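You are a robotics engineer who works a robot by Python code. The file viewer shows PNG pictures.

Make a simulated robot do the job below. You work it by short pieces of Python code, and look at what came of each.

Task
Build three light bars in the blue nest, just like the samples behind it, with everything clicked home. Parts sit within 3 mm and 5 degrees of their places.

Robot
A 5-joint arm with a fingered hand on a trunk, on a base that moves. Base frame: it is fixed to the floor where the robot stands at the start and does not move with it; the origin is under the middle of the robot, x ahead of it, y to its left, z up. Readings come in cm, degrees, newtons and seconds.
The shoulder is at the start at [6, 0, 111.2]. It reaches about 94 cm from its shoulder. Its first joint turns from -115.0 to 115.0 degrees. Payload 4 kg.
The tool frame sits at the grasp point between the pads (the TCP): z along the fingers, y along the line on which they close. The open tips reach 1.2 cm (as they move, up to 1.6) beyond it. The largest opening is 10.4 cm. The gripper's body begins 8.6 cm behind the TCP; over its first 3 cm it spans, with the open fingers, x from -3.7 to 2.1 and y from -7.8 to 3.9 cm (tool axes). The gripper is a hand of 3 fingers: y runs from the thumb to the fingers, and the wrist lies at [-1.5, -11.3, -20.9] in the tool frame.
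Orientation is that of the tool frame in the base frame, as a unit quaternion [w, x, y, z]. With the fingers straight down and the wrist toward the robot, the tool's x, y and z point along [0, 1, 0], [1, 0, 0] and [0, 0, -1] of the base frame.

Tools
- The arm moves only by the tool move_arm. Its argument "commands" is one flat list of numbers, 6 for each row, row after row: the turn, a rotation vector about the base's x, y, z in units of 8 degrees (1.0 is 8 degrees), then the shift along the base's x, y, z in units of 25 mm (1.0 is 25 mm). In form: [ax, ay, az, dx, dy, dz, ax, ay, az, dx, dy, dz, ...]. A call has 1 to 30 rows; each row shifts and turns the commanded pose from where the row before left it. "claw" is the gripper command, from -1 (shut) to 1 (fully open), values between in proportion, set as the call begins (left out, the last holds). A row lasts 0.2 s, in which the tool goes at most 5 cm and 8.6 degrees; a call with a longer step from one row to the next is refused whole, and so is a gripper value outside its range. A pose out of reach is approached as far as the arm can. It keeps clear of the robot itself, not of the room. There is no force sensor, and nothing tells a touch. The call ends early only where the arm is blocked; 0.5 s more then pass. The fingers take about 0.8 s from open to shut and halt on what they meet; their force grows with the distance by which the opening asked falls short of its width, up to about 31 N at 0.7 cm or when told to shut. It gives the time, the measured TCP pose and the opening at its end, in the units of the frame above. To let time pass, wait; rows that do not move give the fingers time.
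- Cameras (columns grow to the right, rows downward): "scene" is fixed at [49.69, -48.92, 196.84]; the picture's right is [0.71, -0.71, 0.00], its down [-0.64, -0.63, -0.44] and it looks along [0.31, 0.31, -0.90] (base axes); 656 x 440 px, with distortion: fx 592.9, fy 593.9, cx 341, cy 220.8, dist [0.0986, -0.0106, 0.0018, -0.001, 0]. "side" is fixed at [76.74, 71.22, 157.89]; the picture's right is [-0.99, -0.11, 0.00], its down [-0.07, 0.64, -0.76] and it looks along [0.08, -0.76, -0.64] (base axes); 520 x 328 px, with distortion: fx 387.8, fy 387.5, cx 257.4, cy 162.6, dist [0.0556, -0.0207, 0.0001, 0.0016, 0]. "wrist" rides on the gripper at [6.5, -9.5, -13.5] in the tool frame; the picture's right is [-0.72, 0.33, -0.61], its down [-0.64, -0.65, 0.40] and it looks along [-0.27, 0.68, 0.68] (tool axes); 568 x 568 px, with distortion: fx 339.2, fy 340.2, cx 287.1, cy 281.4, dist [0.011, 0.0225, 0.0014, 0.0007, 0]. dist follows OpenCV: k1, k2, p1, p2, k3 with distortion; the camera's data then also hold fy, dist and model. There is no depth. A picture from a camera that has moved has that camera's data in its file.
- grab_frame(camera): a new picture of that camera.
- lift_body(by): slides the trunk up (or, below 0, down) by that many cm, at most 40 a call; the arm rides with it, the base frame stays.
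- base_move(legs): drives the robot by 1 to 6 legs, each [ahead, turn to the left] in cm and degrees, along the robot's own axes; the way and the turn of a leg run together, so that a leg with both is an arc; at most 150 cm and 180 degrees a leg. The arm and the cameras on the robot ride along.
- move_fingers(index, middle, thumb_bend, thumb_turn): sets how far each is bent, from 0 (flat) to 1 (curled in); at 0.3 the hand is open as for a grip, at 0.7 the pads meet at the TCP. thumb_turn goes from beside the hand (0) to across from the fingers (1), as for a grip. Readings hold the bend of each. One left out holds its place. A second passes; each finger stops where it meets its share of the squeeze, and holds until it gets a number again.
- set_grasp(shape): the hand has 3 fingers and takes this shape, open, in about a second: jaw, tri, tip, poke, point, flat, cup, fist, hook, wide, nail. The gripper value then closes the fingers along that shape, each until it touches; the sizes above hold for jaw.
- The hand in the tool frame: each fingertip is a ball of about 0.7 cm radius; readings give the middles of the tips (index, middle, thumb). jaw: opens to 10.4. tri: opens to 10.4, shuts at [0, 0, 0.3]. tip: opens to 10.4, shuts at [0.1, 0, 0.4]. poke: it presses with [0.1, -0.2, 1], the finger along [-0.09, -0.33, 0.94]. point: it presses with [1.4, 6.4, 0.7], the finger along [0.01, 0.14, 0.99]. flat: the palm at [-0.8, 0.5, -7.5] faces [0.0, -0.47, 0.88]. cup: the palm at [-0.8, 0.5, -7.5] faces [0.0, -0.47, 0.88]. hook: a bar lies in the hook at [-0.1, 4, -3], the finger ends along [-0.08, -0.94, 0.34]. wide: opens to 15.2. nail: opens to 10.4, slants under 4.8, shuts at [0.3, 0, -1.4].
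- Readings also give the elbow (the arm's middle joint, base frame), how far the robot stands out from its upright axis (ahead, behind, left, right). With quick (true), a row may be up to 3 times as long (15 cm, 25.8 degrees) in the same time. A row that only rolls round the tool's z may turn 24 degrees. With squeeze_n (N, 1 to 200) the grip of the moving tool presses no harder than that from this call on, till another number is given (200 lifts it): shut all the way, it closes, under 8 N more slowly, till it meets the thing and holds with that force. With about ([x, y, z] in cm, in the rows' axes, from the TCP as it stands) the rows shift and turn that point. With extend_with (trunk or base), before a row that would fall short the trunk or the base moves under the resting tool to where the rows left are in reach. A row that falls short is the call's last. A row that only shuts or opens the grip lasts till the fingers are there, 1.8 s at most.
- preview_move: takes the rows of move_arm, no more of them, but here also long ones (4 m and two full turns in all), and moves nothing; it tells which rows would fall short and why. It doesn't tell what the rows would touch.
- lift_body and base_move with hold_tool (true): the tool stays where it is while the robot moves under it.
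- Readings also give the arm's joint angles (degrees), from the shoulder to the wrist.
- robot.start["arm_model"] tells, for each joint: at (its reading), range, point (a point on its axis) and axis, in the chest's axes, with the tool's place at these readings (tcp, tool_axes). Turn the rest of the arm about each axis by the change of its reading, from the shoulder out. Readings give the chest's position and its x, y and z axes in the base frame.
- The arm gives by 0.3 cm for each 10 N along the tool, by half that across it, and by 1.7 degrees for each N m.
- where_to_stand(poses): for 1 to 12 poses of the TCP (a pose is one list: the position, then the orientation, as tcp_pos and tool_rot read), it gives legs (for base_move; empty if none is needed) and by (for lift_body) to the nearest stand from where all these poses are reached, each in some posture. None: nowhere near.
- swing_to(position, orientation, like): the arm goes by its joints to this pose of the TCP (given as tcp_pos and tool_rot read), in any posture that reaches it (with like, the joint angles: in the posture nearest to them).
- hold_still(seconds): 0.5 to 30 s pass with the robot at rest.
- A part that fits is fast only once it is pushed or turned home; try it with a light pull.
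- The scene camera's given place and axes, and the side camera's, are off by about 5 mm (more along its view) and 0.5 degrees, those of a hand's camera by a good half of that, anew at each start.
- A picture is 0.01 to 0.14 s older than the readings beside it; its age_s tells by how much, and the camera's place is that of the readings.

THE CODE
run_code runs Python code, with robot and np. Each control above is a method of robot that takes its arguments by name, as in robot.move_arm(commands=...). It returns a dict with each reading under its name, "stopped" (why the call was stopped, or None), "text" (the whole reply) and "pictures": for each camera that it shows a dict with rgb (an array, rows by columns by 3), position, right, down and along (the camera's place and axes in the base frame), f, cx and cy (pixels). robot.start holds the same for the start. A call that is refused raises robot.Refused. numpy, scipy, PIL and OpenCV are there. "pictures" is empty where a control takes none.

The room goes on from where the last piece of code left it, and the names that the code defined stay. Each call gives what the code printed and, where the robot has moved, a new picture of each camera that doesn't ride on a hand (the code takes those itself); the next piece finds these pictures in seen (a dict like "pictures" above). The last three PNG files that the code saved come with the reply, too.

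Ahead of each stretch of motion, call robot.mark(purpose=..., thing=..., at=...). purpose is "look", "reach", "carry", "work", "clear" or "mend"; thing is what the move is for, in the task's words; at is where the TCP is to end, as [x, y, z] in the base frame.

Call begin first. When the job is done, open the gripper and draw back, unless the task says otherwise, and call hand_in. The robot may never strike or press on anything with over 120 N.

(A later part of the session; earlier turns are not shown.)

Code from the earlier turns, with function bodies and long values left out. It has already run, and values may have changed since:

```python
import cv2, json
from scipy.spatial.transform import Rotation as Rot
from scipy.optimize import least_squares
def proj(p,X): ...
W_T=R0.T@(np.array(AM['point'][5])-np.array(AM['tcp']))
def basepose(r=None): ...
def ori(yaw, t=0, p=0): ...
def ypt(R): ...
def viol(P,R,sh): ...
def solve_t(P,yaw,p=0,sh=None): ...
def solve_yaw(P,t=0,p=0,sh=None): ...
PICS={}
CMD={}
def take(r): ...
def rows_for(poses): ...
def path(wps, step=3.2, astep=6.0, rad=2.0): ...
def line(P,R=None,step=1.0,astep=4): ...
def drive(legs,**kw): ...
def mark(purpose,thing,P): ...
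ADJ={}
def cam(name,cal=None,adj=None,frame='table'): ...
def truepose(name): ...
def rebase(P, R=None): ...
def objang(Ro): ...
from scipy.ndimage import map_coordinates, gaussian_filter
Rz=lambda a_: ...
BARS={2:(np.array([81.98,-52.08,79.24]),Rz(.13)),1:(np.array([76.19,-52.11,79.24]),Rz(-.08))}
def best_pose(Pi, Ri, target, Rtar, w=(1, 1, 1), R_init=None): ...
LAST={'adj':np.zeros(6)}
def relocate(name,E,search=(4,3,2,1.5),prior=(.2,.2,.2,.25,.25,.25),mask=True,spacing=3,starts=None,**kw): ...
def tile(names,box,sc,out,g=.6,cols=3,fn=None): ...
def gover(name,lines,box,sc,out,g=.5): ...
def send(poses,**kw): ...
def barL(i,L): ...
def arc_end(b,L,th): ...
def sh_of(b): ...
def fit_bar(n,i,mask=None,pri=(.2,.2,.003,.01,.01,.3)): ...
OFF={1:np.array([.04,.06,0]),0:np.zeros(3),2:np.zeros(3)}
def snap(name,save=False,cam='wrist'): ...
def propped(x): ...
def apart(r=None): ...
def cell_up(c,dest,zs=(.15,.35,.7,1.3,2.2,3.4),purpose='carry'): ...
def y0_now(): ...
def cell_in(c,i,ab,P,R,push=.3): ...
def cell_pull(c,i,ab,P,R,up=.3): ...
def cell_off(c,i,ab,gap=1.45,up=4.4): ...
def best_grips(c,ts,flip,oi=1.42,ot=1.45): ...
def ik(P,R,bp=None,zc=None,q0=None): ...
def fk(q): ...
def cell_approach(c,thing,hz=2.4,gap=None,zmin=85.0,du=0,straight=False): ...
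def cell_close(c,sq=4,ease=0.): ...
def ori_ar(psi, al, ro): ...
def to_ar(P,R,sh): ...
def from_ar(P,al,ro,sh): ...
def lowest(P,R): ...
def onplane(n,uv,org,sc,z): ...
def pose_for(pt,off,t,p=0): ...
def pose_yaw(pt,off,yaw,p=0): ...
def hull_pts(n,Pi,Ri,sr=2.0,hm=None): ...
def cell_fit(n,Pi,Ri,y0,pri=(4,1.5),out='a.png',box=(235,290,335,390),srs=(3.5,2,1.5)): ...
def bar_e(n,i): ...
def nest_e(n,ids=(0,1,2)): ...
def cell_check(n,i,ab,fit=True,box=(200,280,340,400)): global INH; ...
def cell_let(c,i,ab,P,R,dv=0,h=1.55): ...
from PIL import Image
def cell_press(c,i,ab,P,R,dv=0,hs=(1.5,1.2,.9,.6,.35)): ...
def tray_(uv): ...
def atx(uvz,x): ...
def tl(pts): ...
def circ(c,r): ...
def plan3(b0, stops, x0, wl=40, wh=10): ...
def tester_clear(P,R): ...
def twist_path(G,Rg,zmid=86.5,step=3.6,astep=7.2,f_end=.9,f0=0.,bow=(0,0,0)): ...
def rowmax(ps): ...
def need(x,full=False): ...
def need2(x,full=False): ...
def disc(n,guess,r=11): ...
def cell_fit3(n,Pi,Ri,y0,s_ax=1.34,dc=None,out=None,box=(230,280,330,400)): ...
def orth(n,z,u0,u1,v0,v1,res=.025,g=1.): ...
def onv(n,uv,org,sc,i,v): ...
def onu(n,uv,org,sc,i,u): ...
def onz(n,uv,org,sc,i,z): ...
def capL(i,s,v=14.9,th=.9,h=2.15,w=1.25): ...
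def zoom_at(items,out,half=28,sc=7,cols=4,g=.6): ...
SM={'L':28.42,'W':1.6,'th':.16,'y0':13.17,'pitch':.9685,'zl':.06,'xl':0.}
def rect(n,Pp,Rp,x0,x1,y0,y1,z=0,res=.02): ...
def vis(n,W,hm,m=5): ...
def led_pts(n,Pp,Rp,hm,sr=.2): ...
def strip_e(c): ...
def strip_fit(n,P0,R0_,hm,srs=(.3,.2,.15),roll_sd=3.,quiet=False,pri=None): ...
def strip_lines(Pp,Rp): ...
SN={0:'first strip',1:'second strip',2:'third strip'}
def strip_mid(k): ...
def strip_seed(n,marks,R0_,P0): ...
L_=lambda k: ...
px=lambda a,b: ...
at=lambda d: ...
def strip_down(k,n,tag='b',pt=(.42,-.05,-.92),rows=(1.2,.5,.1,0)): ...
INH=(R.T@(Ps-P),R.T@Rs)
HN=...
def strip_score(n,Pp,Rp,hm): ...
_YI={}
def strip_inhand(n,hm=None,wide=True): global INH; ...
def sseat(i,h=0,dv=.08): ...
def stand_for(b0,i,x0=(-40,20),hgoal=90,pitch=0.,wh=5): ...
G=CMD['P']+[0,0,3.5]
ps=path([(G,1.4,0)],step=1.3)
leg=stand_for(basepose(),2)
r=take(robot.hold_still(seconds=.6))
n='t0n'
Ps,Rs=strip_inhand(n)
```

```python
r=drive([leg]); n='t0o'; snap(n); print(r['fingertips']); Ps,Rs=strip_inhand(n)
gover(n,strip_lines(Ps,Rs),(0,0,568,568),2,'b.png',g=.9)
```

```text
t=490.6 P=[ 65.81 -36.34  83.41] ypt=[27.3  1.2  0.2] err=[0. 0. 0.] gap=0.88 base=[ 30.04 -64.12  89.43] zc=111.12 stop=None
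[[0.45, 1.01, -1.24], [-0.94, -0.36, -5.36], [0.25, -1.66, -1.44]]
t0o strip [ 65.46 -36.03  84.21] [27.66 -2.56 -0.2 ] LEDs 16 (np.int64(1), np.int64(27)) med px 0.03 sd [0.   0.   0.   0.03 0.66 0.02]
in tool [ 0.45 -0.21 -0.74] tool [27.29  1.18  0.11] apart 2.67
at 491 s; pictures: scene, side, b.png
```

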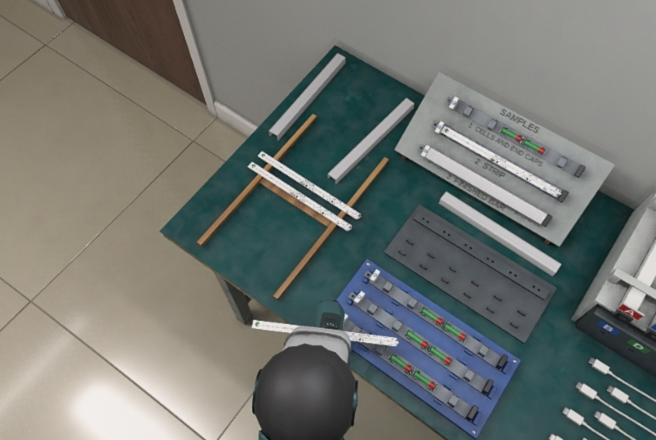

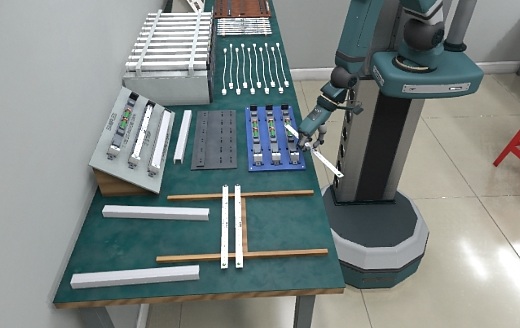

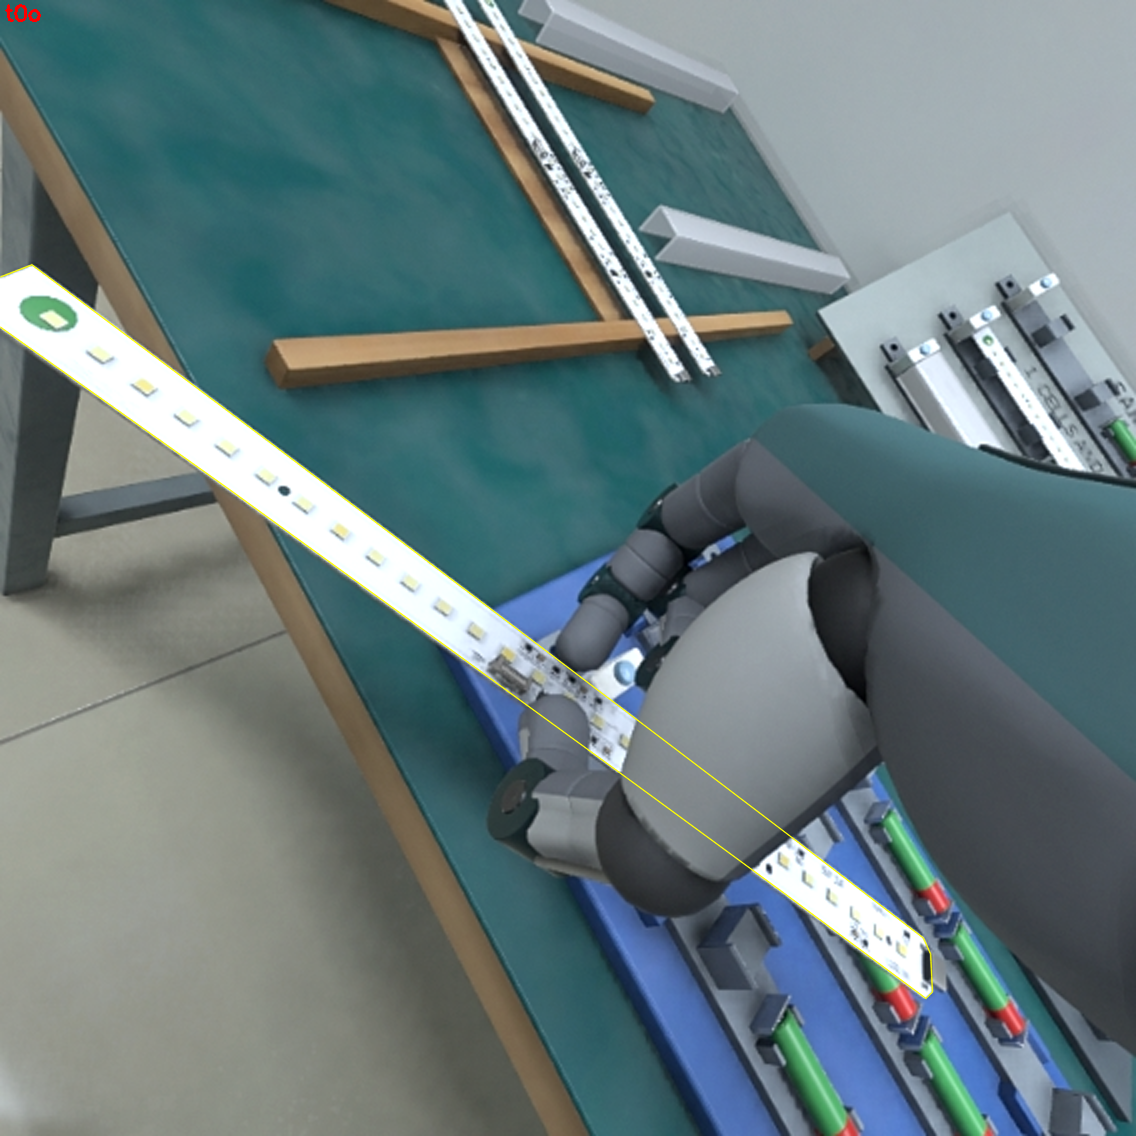

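```python
def strip_mask(n,Ps,Rs):
    m=np.zeros((568,568),np.uint8); W=np.concatenate([np.linspace(a,b,30) for a,b in (([.9,14.3,.1],[.9,-14.6,.35]),([-.9,-14.6,-.2],[-.9,14.3,-.2]))])
    cv2.fillPoly(m,[np.round(proj(cam(n),Ps+W@Rs.T)).astype(np.int32)],1); return cv2.dilate(m,np.ones((7,7),np.uint8))
def pad_lines(i):
    L=[]
    for v in (11.5,5.5,-11):
        for s in (-1,1): L+=[[[s*.95,v-.7,1.55],[s*.95,v+.7,1.55]]]
        L+=[[[-1.04,v+.7,1.42],[-1.04,v+.7,0],[-1.04,v-.7,0],[-1.04,v-.7,1.42]]]
    return barL(i,L)
def strip_check(n,i,wide=False,pic=True):
    ADJ[n]=LAST['adj'].copy(); Ps,Rs=strip_inhand(n,wide=wide); hm=cv2.dilate(HN,np.ones((5,5),np.uint8))|strip_mask(n,Ps,Rs)
    P,R=relocate(n,nest_e(n),mask=hm,spacing=2,prior=(.2,.2,.2,.2,.2,.2)); Ps,Rs=P+R@INH[0],R@INH[1]
    Pb,Rb=fit_bar(n,i,mask=hm); print('bar',Pb-BARS[i][0],(objang(Rb)[0]-objang(BARS[i][1])[0]).round(2))
    rel=lambda y:(BARS[i][1].T@(Ps+Rs@[0,y,0]-sseat(i,0,0))-[0,y,0]).round(2)
    print('strip - seat at pads +11.5',rel(11.5),' 0',rel(0),' -11',rel(-11),'angles',objang(BARS[i][1].T@Rs))
    if pic: gover(n,pad_lines(i)+capL(i,1)+capL(i,-1),(0,60,480,540),3,'a.png',g=.8)
    return P,R
def strip_to(i,h,pitch=0.,w=(.3,.3,1),d=(0,0,0)):
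    return best_pose(*INH,sseat(i,h)+np.array(d),BARS[i][1]@Rot.from_euler('x',pitch,degrees=True).as_matrix(),w=w,R_init=CMD['R'])
G,Rg=strip_to(2,1.7); e=ypt(Rg); mark('carry',SN[0],G-[0,0,1.7])
ps=path([(G+[0,0,1.8],e[1],e[2]),(G+[0,0,.4],e[1],e[2])],step=2.8,astep=4,rad=2.5)+[(G,Rg)]; print(len(ps),rowmax(ps),[round(float(p[2]),1) for p,_ in ps])
pv=robot.preview_move(commands=rows_for(ps))['text']; assert pv.startswith('every'),pv
r=send(ps); snap('t0p'); LAST['adj']=np.zeros(6); P,R=strip_check('t0p',2,wide=True)
```

```text
left over [-0.28 -0.02 -0.02] tool [-0.37  3.46  0.31]
11 (np.float64(3.75), np.float64(2.67)) [83.4, 83.4, 83.4, 83.4, 83.4, 83.4, 83.5, 83.5, 83.1, 82.1, 81.7]
t=493.1 P=[ 82.34 -52.2   81.88] ypt=[-0.1  3.1  0.6] err=[0.04 0.18 0.22] gap=0.88 base=[ 30.06 -64.08  89.45] zc=111.12 stop=None
t0p strip [ 82.17 -51.85  82.56] [ 0.35 -2.32  0.35] LEDs 16 (np.int64(1), np.int64(27)) med px 0.04 sd [0.   0.   0.   0.03 0.66 0.02]
in tool [ 0.46 -0.2  -0.73] tool [-0.07  3.15  0.5 ] apart 2.67
reloc [ 0.1  -0.12  0.   -0.02  0.26 -0.02] score [21.5 21.5 22.1 21.4 21.6 11.3 22.1 22.1]
bar [-0.    0.05  0.  ] -0.02
strip - seat at pads +11.5 [0.11 0.07 1.36]  0 [0.17 0.08 1.83]  -11 [0.23 0.09 2.28] angles [ 0.31 -2.34  0.61]
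at 493 s; pictures: scene, side, a.png
```

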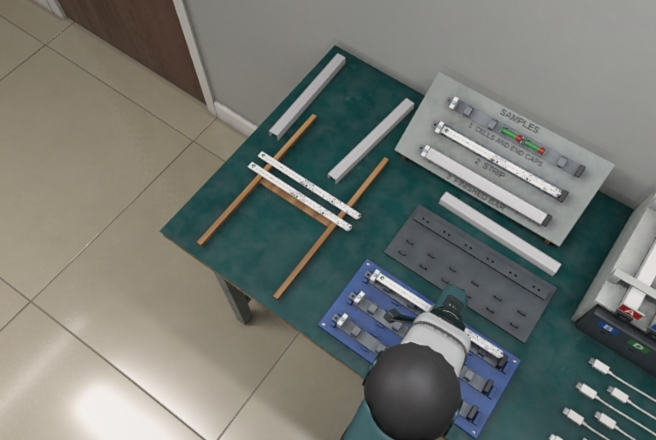

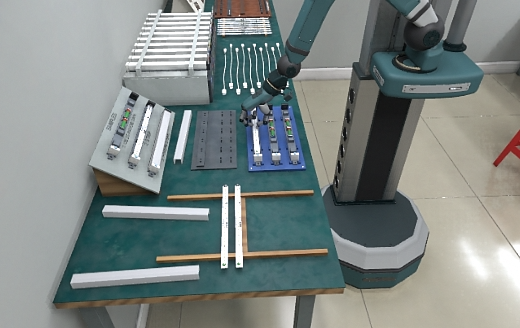

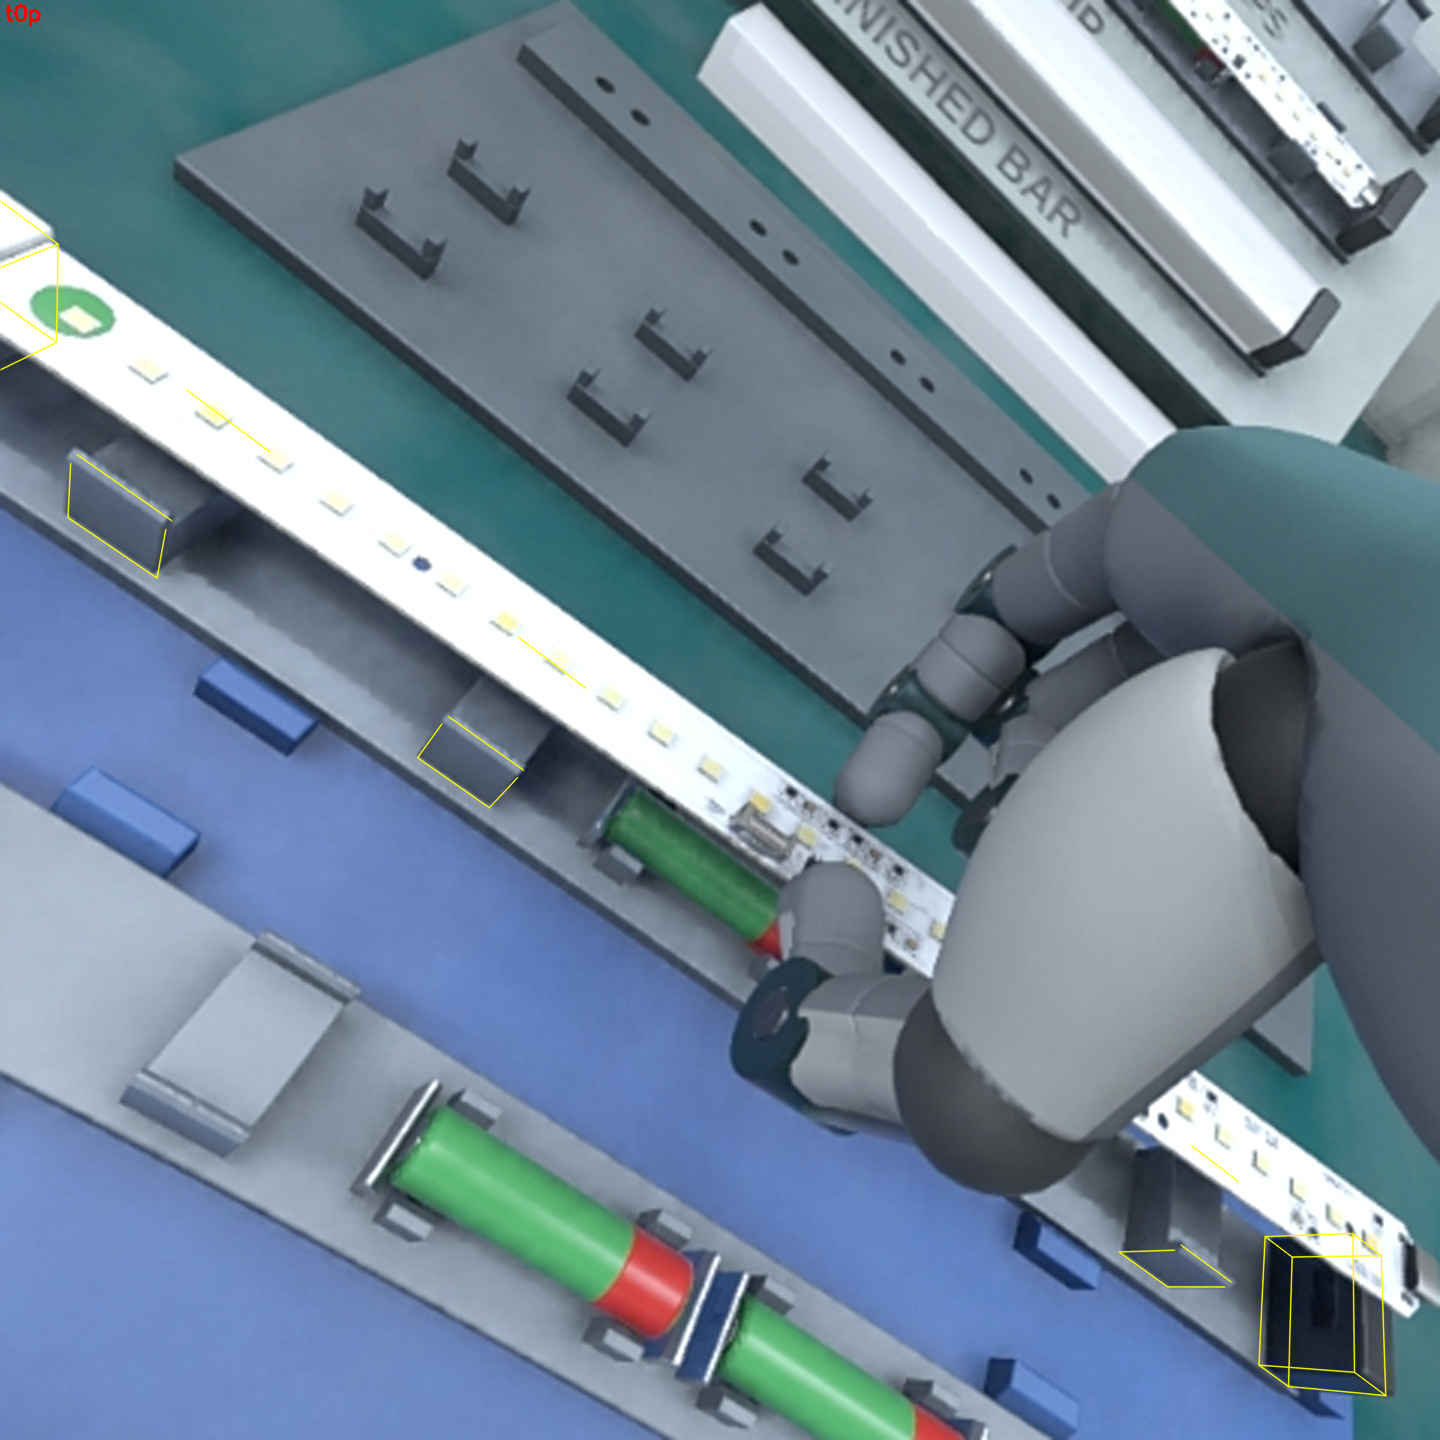

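```python
n='t0p'; P,R=truepose(n); Ps,Rs=P+R@INH[0],R@INH[1]
zoom_at([(n,BARS[2][0]+[0,13.5,2.2],capL(2,1)+strip_lines(Ps,Rs)),(n,BARS[2][0]+[0,-13.6,1.6],capL(2,-1)+strip_lines(Ps,Rs)+pad_lines(2))],'a.png',half=45,sc=8,cols=2,g=1.)
tile([n],(395,420,500,545),8,'b.png',cols=1,g=.45)
```

```text
at 493 s; pictures: a.png, b.png
```

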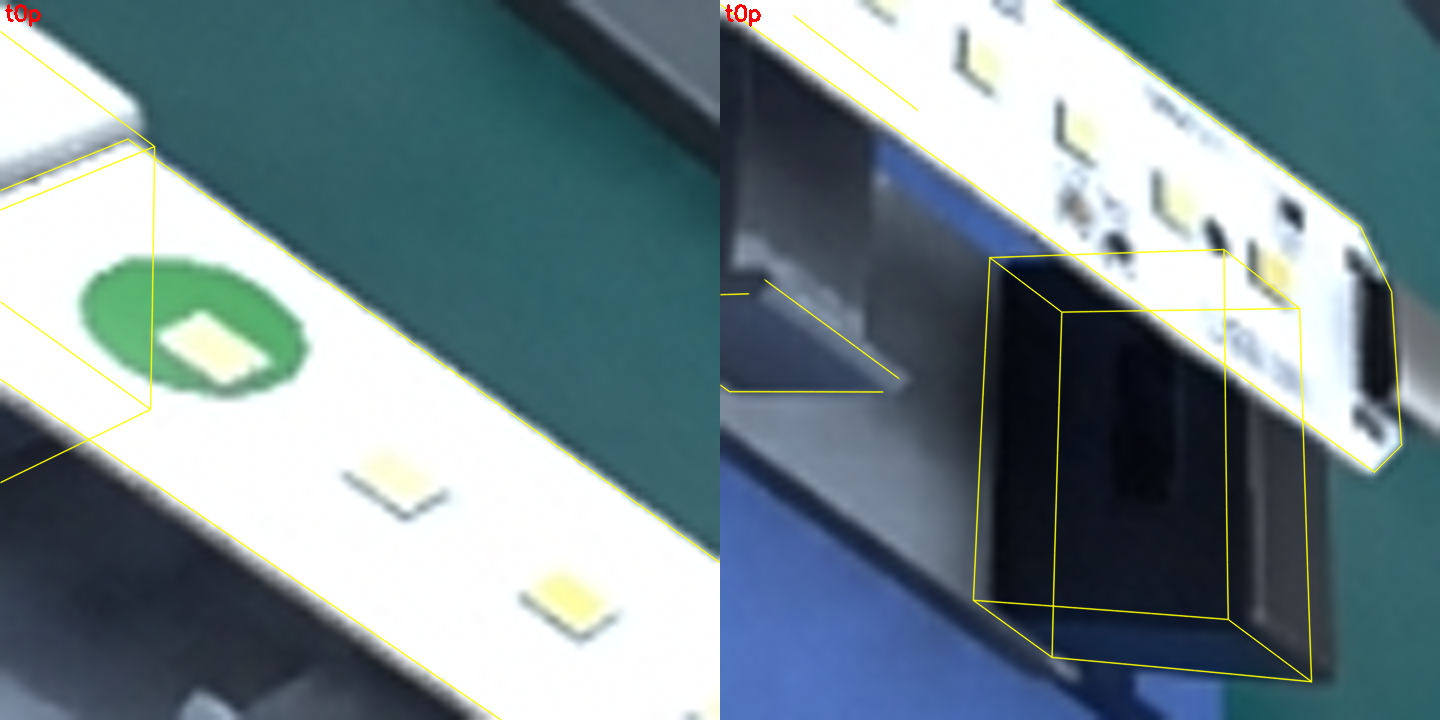

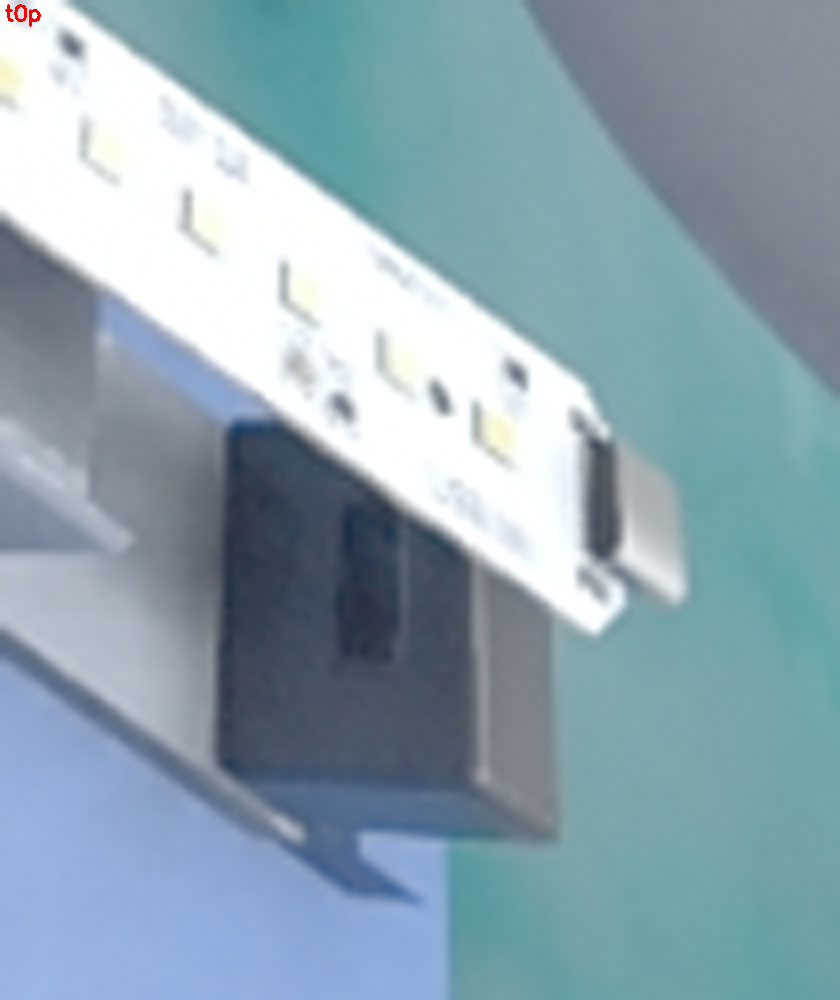

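```python
def sseat(i,h=0,dv=.04): return BARS[i][0]+OFF[i]*[1,0,0]+BARS[i][1]@np.array([0,dv,1.15+.16+h])
def strip_step(i,P,R,h,n,rows=None,gain=1.15,w=(.02,.5,1),wide=False):
    rebase(P,R); G,Rg=strip_to(i,h,w=w); d=G-P; G[:2]+=np.clip(d[:2]*(gain-1),-.05,.05)
    rows=rows or ([.25*-d[2],0] if d[2]<-.5 else [0,0])
    r=send([(G+[0,0,z_],Rg) for z_ in rows]); snap(n); print(r['fingertips']); P,R=strip_check(n,i,wide=wide); print('lag',P-CMD['P']); return P,R
P,R=strip_step(2,P,R,1.0,'t0q')
```

```text
left over [-2.07 -0.   -0.  ] tool [-0.36  3.4   0.15]
t=493.8 P=[ 82.   -52.28  80.96] ypt=[-0.8  3.8 -0.4] err=[-0.27  0.15 -0.01] gap=0.88 base=[ 30.05 -64.08  89.45] zc=111.12 stop=None
[[0.45, 1.01, -1.24], [-0.94, -0.36, -5.36], [0.25, -1.66, -1.44]]
t0q strip [ 82.24 -51.99  81.67] [-0.56 -2.02  0.07] LEDs 16 (np.int64(1), np.int64(27)) med px 0.03 sd [0.   0.   0.   0.03 0.67 0.02]
in tool [ 0.46 -0.2  -0.72] tool [-0.94  3.62 -0.01] apart 2.67
reloc [-0.15 -0.18  0.08 -0.15  0.29  0.02] score [15.1 21.5 12.  15.1 15.  21.5 15.  21.5]
bar [0.   0.02 0.  ] 0.0
strip - seat at pads +11.5 [ 0.   -0.    0.59]  0 [-0.1   0.01  1.02]  -11 [-0.21  0.01  1.43] angles [-0.54 -2.15  0.1 ]
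lag [-0.08 -0.03  0.03]
at 494 s; pictures: scene, side, a.png
```

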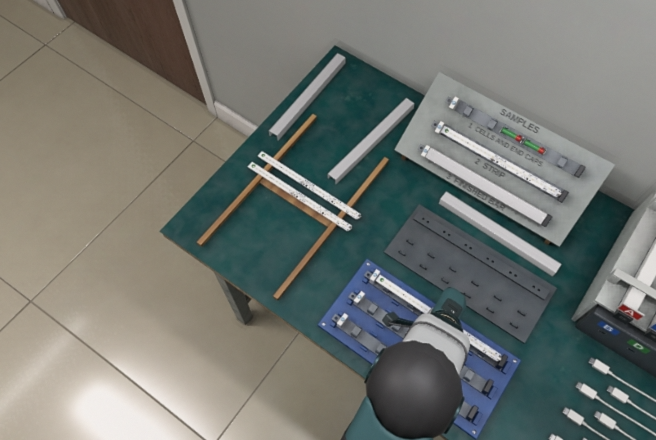

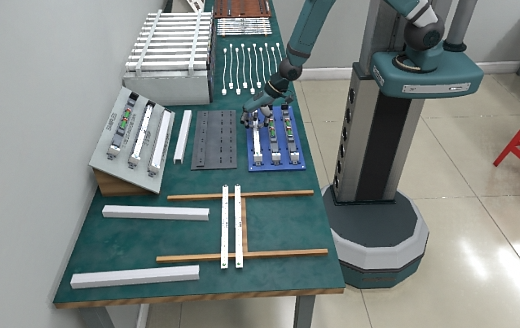

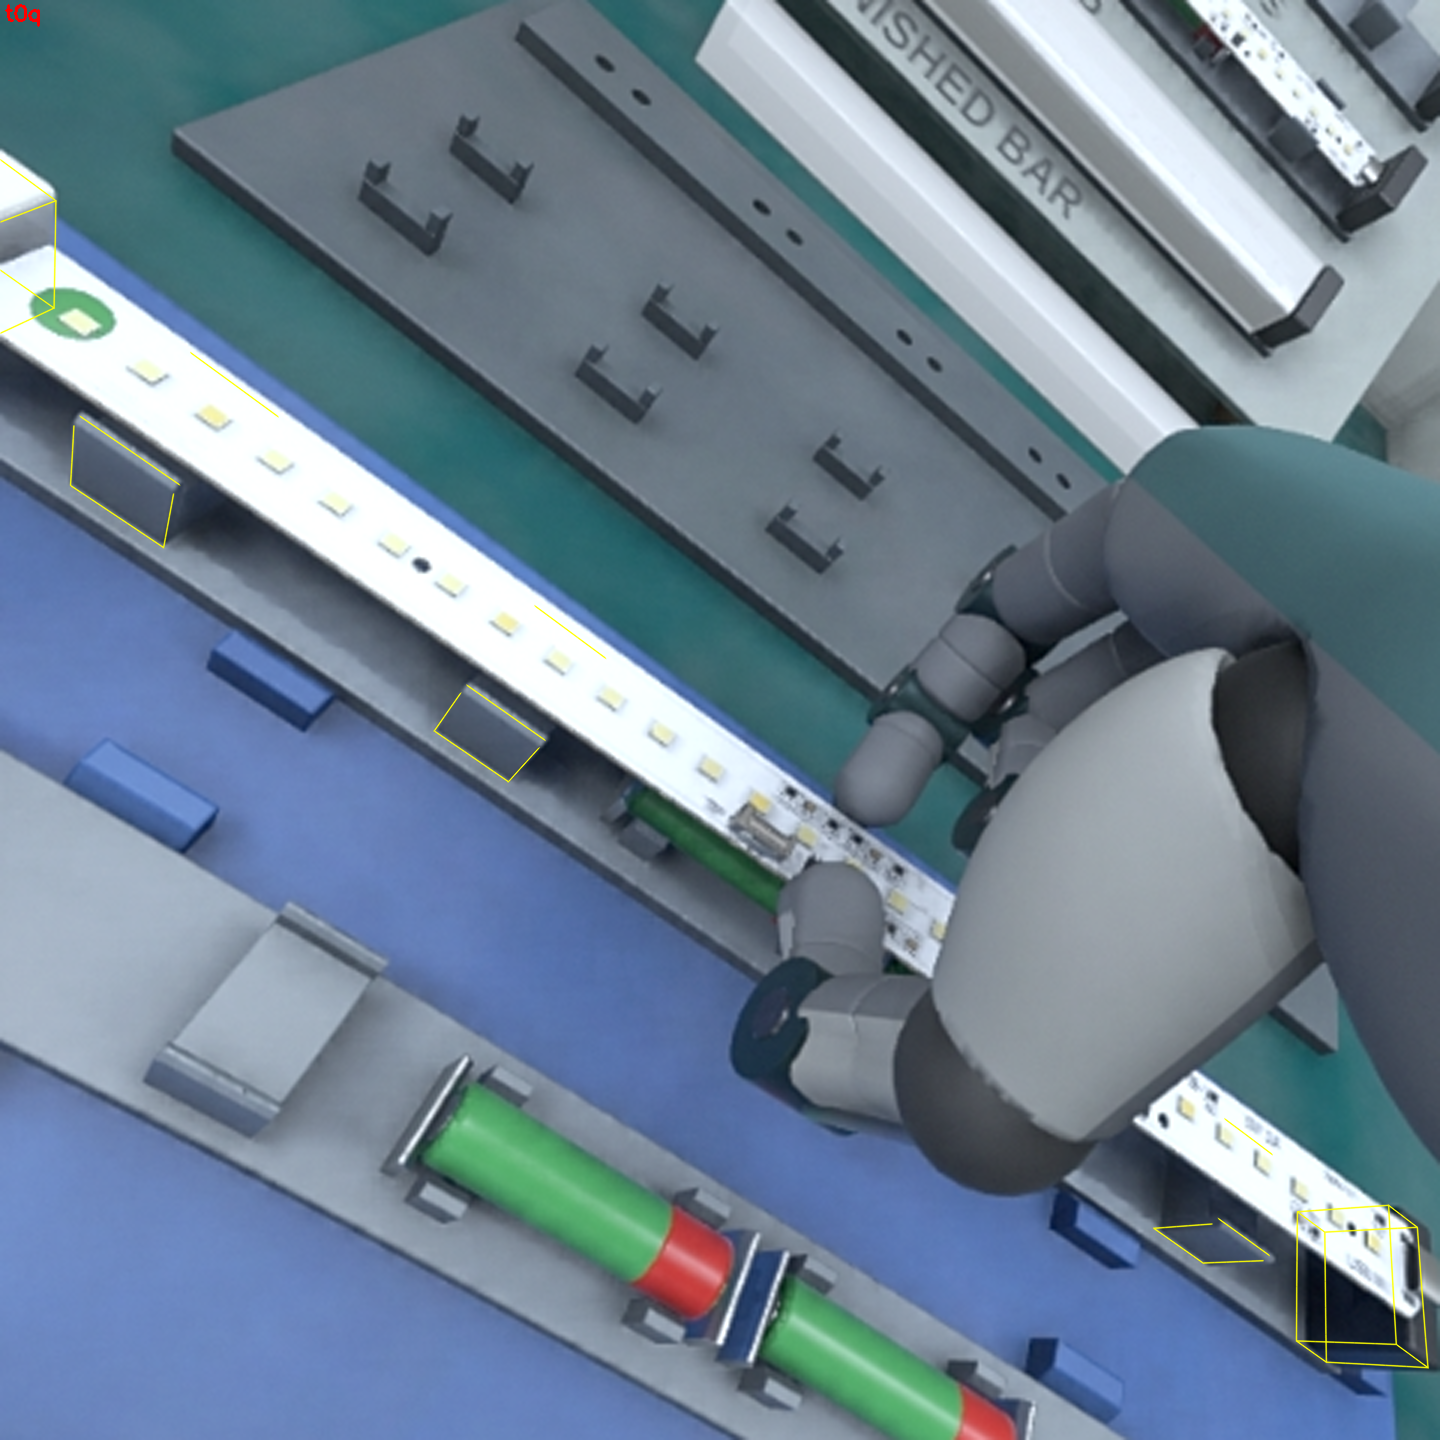

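```python
def nudge(d,dyaw=0.,n_=2):
    e=ypt(CMD['R']); G=CMD['P']+np.array(d); y0=solve_yaw(CMD['P'],e[1],e[2]); t_=solve_t(G,y0+dyaw,e[2]); return line(G,Rz(e[0]-y0)@ori(y0+dyaw,t_,e[2]),step=np.linalg.norm(d)/n_+1e-6)
r=send(nudge([.05,.02,-.55],.25)); snap('t0r'); P,R=strip_check('t0r',2); print('lag',P-CMD['P'])
```

```text
t=494.6 P=[ 82.2  -52.18  80.36] ypt=[-0.2  3.4 -0.4] err=[-0.12  0.23 -0.06] gap=0.88 base=[ 30.07 -64.07  89.45] zc=111.12 stop=None
t0r strip [ 81.89 -52.02  81.2 ] [ 0.14 -1.52 -0.02] LEDs 16 (np.int64(1), np.int64(27)) med px 0.03 sd [0.   0.   0.   0.03 0.66 0.02]
in tool [ 0.46 -0.2  -0.73] tool [-0.23  3.22 -0.2 ] apart 2.67
reloc [ 0.03 -0.12 -0.02 -0.1   0.55 -0.02] score [13.5 21.7 21.7 13.5 21.7 11.2 13.1 11.9]
bar [0.   0.07 0.  ] -0.0
strip - seat at pads +11.5 [-0.04  0.08  0.08]  0 [-0.03  0.08  0.37]  -11 [-0.01  0.09  0.65] angles [ 0.08 -1.47  0.24]
lag [-0.05  0.03 -0.08]
at 495 s; pictures: scene, side, a.png
```

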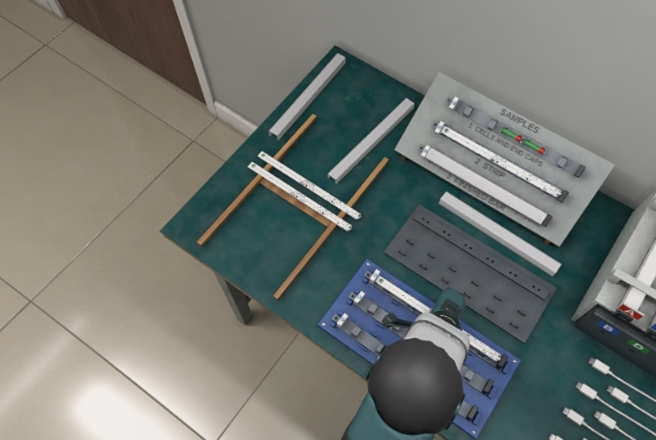

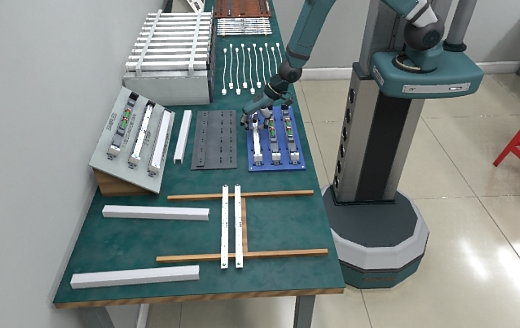

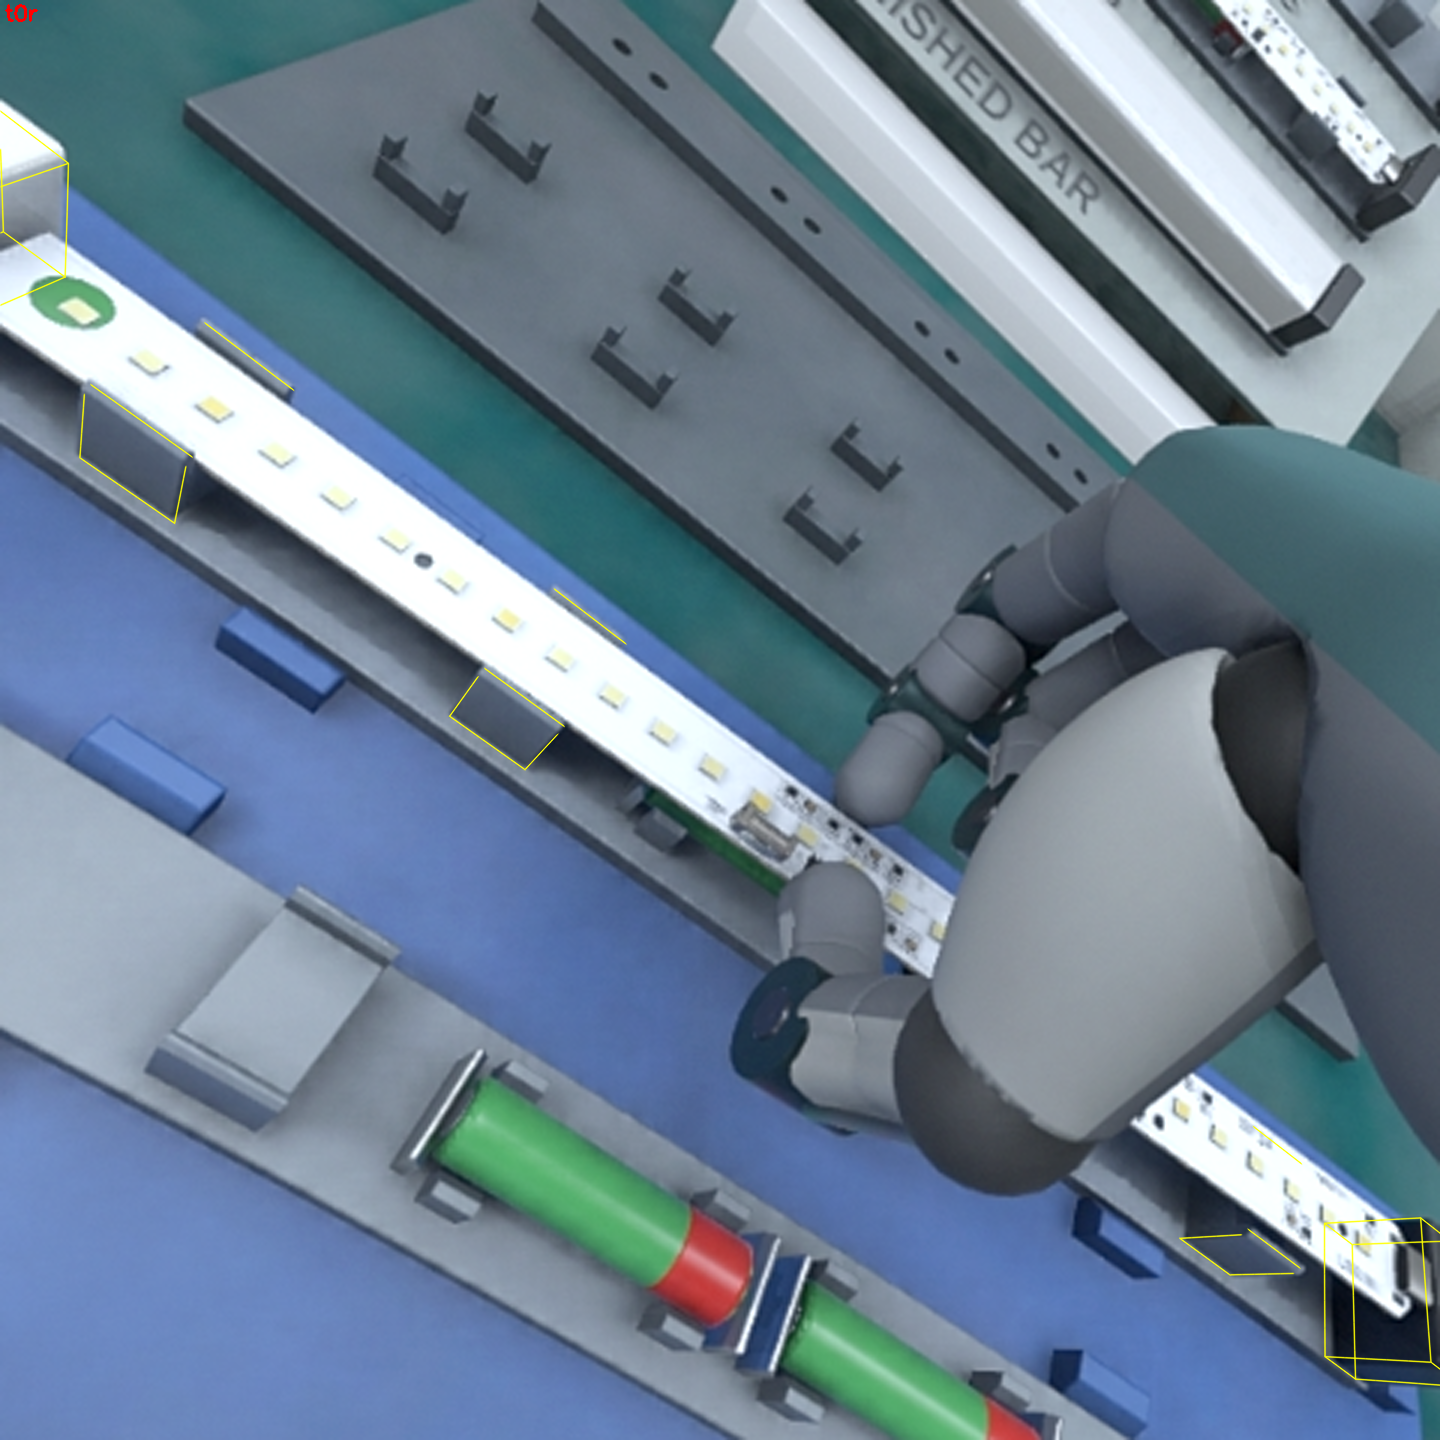

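```python
mark('work',SN[0],CMD['P']-[0,0,.4])
r=send(nudge([0,0,-.55],0,3)); snap('t0s'); P,R=strip_check('t0s',2); print('lag',P-CMD['P'],r['fingertips'])
```

```text
t=495.3 P=[ 82.11 -52.37  80.07] ypt=[-0.2  3.4 -0.6] err=[-0.22  0.04  0.2 ] gap=0.89 base=[ 30.03 -64.07  89.45] zc=111.13 stop=None
t0s strip [ 81.99 -52.09  80.8 ] [ 0.03 -0.07  1.39] LEDs 16 (np.int64(1), np.int64(27)) med px 0.04 sd [0.   0.   0.   0.03 0.64 0.02]
in tool [ 0.46 -0.19 -0.76] tool [-0.3   3.21 -0.03] apart 2.67
reloc [ 0.01 -0.07  0.08  0.01 -0.01 -0.03] score [21.7 21.7 21.7 21.1 21.7 21.6 20.8 21.7]
bar [-0.    0.03  0.  ] -0.0
strip - seat at pads +11.5 [-0.13  0.01  0.18]  0 [-0.14  0.01  0.18]  -11 [-0.14  0.01  0.17] angles [-0.01  0.03  0.84]
lag [-0.16 -0.04  0.25] [[0.45, 1.01, -1.24], [-0.94, -0.36, -5.36], [0.25, -1.66, -1.44]]
at 495 s; pictures: scene, side, a.png
```

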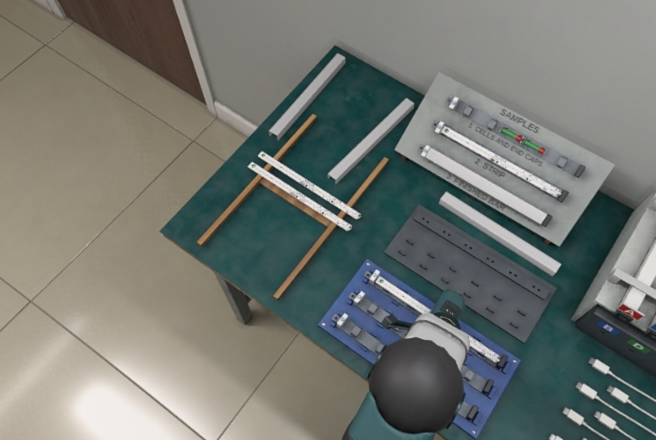

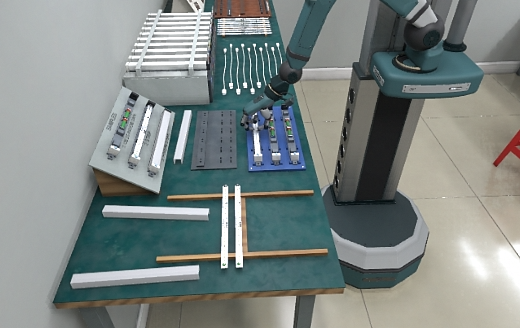

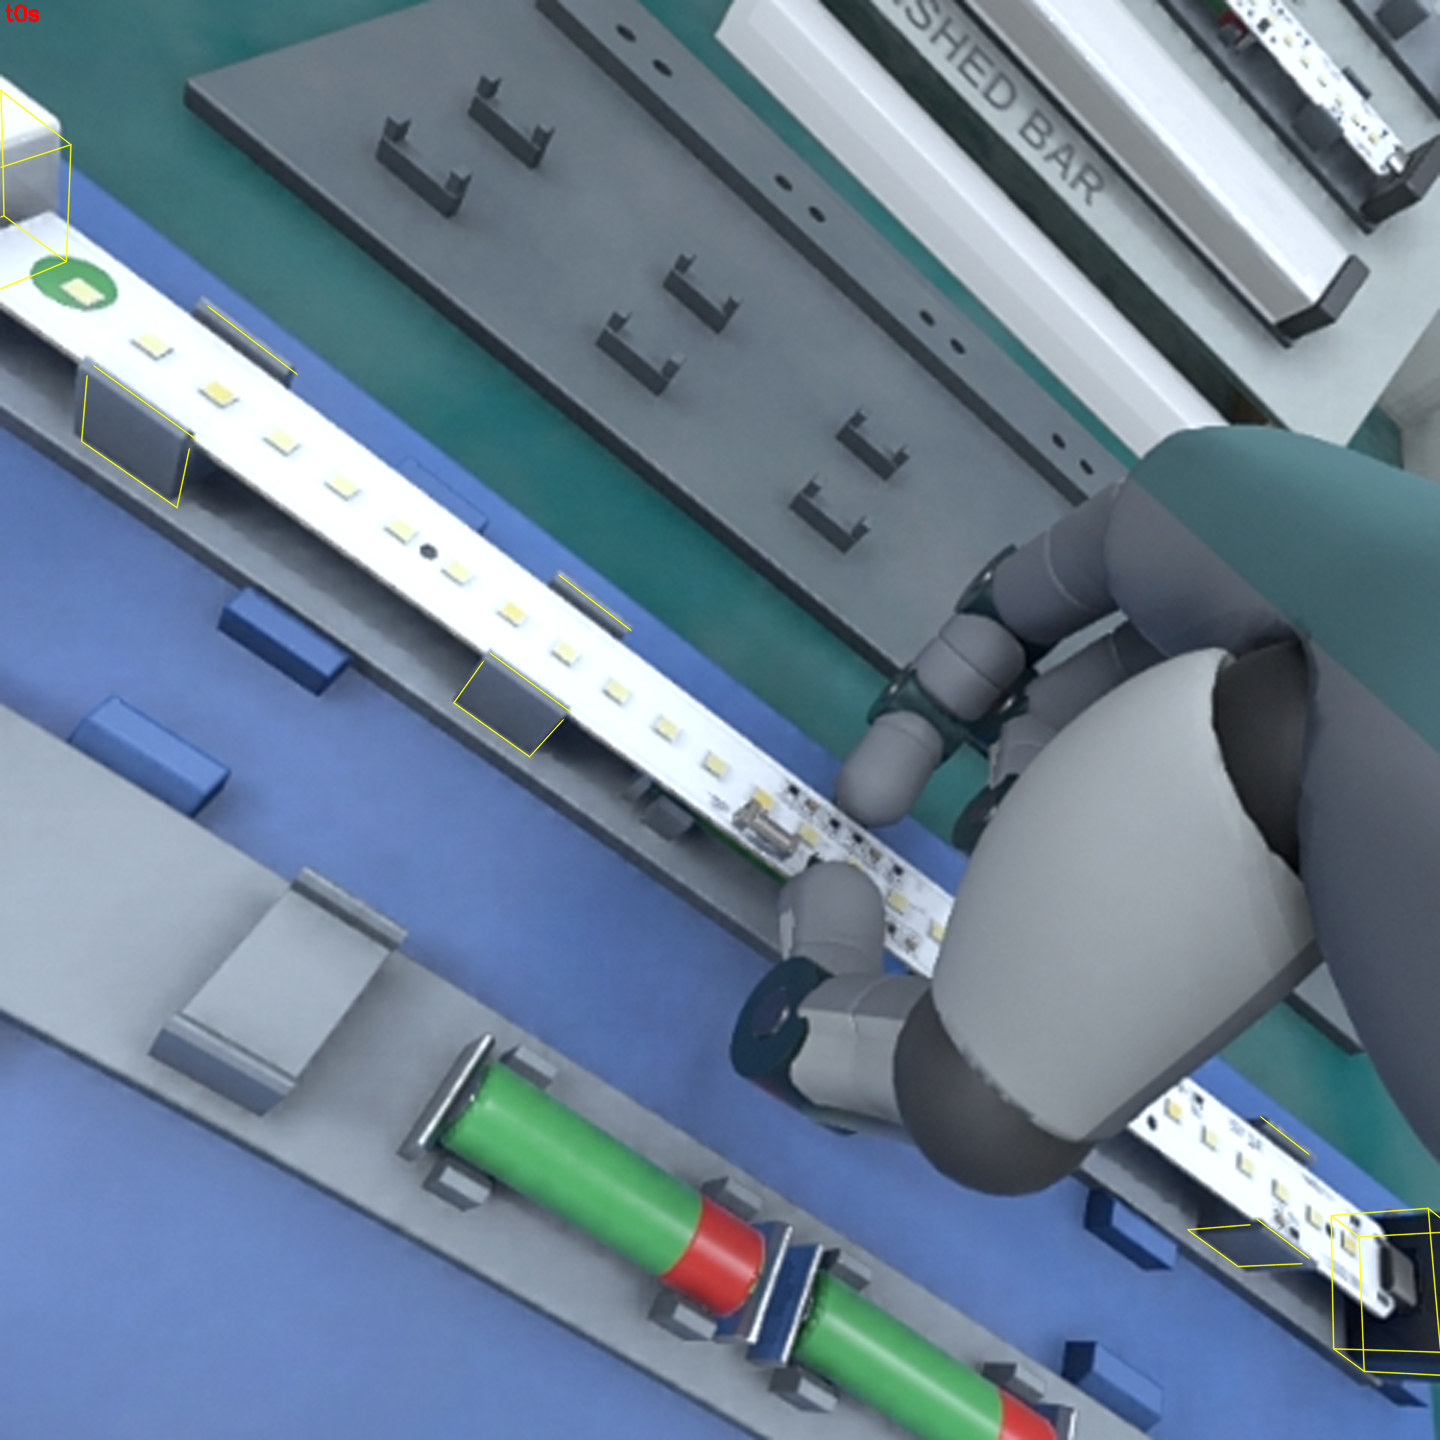

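```python
def lipgap(n):
    # strip's LED line against the ridges of the pad walls, in the strip's own frame
    P,R=truepose(n); Ps,Rs=P+R@INH[0],R@INH[1]; im,X,Y=rect(n,Ps,Rs,-2.6,1.8,-15,15,0,.022); return np.clip(im,0,255).astype(np.uint8)[::-1,::-1].copy()
A0=lipgap('t0s')
r=send(nudge([0,0,-.4],0,2),squeeze_n=8); snap('t0t'); P,R=strip_check('t0t',2,pic=False); print('lag',P-CMD['P'],r['fingertips'])
A1=lipgap('t0t'); Image.fromarray(np.concatenate([A0,A1],0)).save('a.png')
c=lambda A:np.concatenate([A[:,110:230],A[:,385:505],A[:,1120:1364]],1)
Image.fromarray(cv2.resize((255*(np.concatenate([c(A0),c(A1)],0)/255.)**.7).astype(np.uint8),None,fx=3,fy=3,interpolation=cv2.INTER_CUBIC)).save('b.png')
```

```text
t=496.0 P=[ 82.12 -52.36  80.02] ypt=[-0.2  3.4 -0.8] err=[-0.2   0.05  0.55] gap=0.84 base=[ 29.89 -63.9   89.45] zc=111.22 stop=None
t0t strip [ 81.98 -52.    80.88] [-0.15  0.11  0.8 ] LEDs 16 (np.int64(1), np.int64(27)) med px 0.04 sd [0.   0.   0.   0.03 0.63 0.02]
in tool [ 0.45 -0.17 -0.82] tool [-0.24  3.41 -0.83] apart 2.67
reloc [ 0.04 -0.1   0.1  -0.07 -0.01 -0.02] score [21.2 21.3 21.2]
bar [-0.    0.04 -0.  ] -0.0
strip - seat at pads +11.5 [-0.06  0.03  0.17]  0 [-0.1   0.03  0.17]  -11 [-0.13  0.03  0.16] angles [-0.17  0.03  0.79]
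lag [-0.14 -0.02  0.58] [[0.45, 1.01, -1.24], [-0.86, -0.2, -5.79], [0.25, -1.66, -1.44]]
at 496 s; pictures: scene, side, a.png, b.png
```

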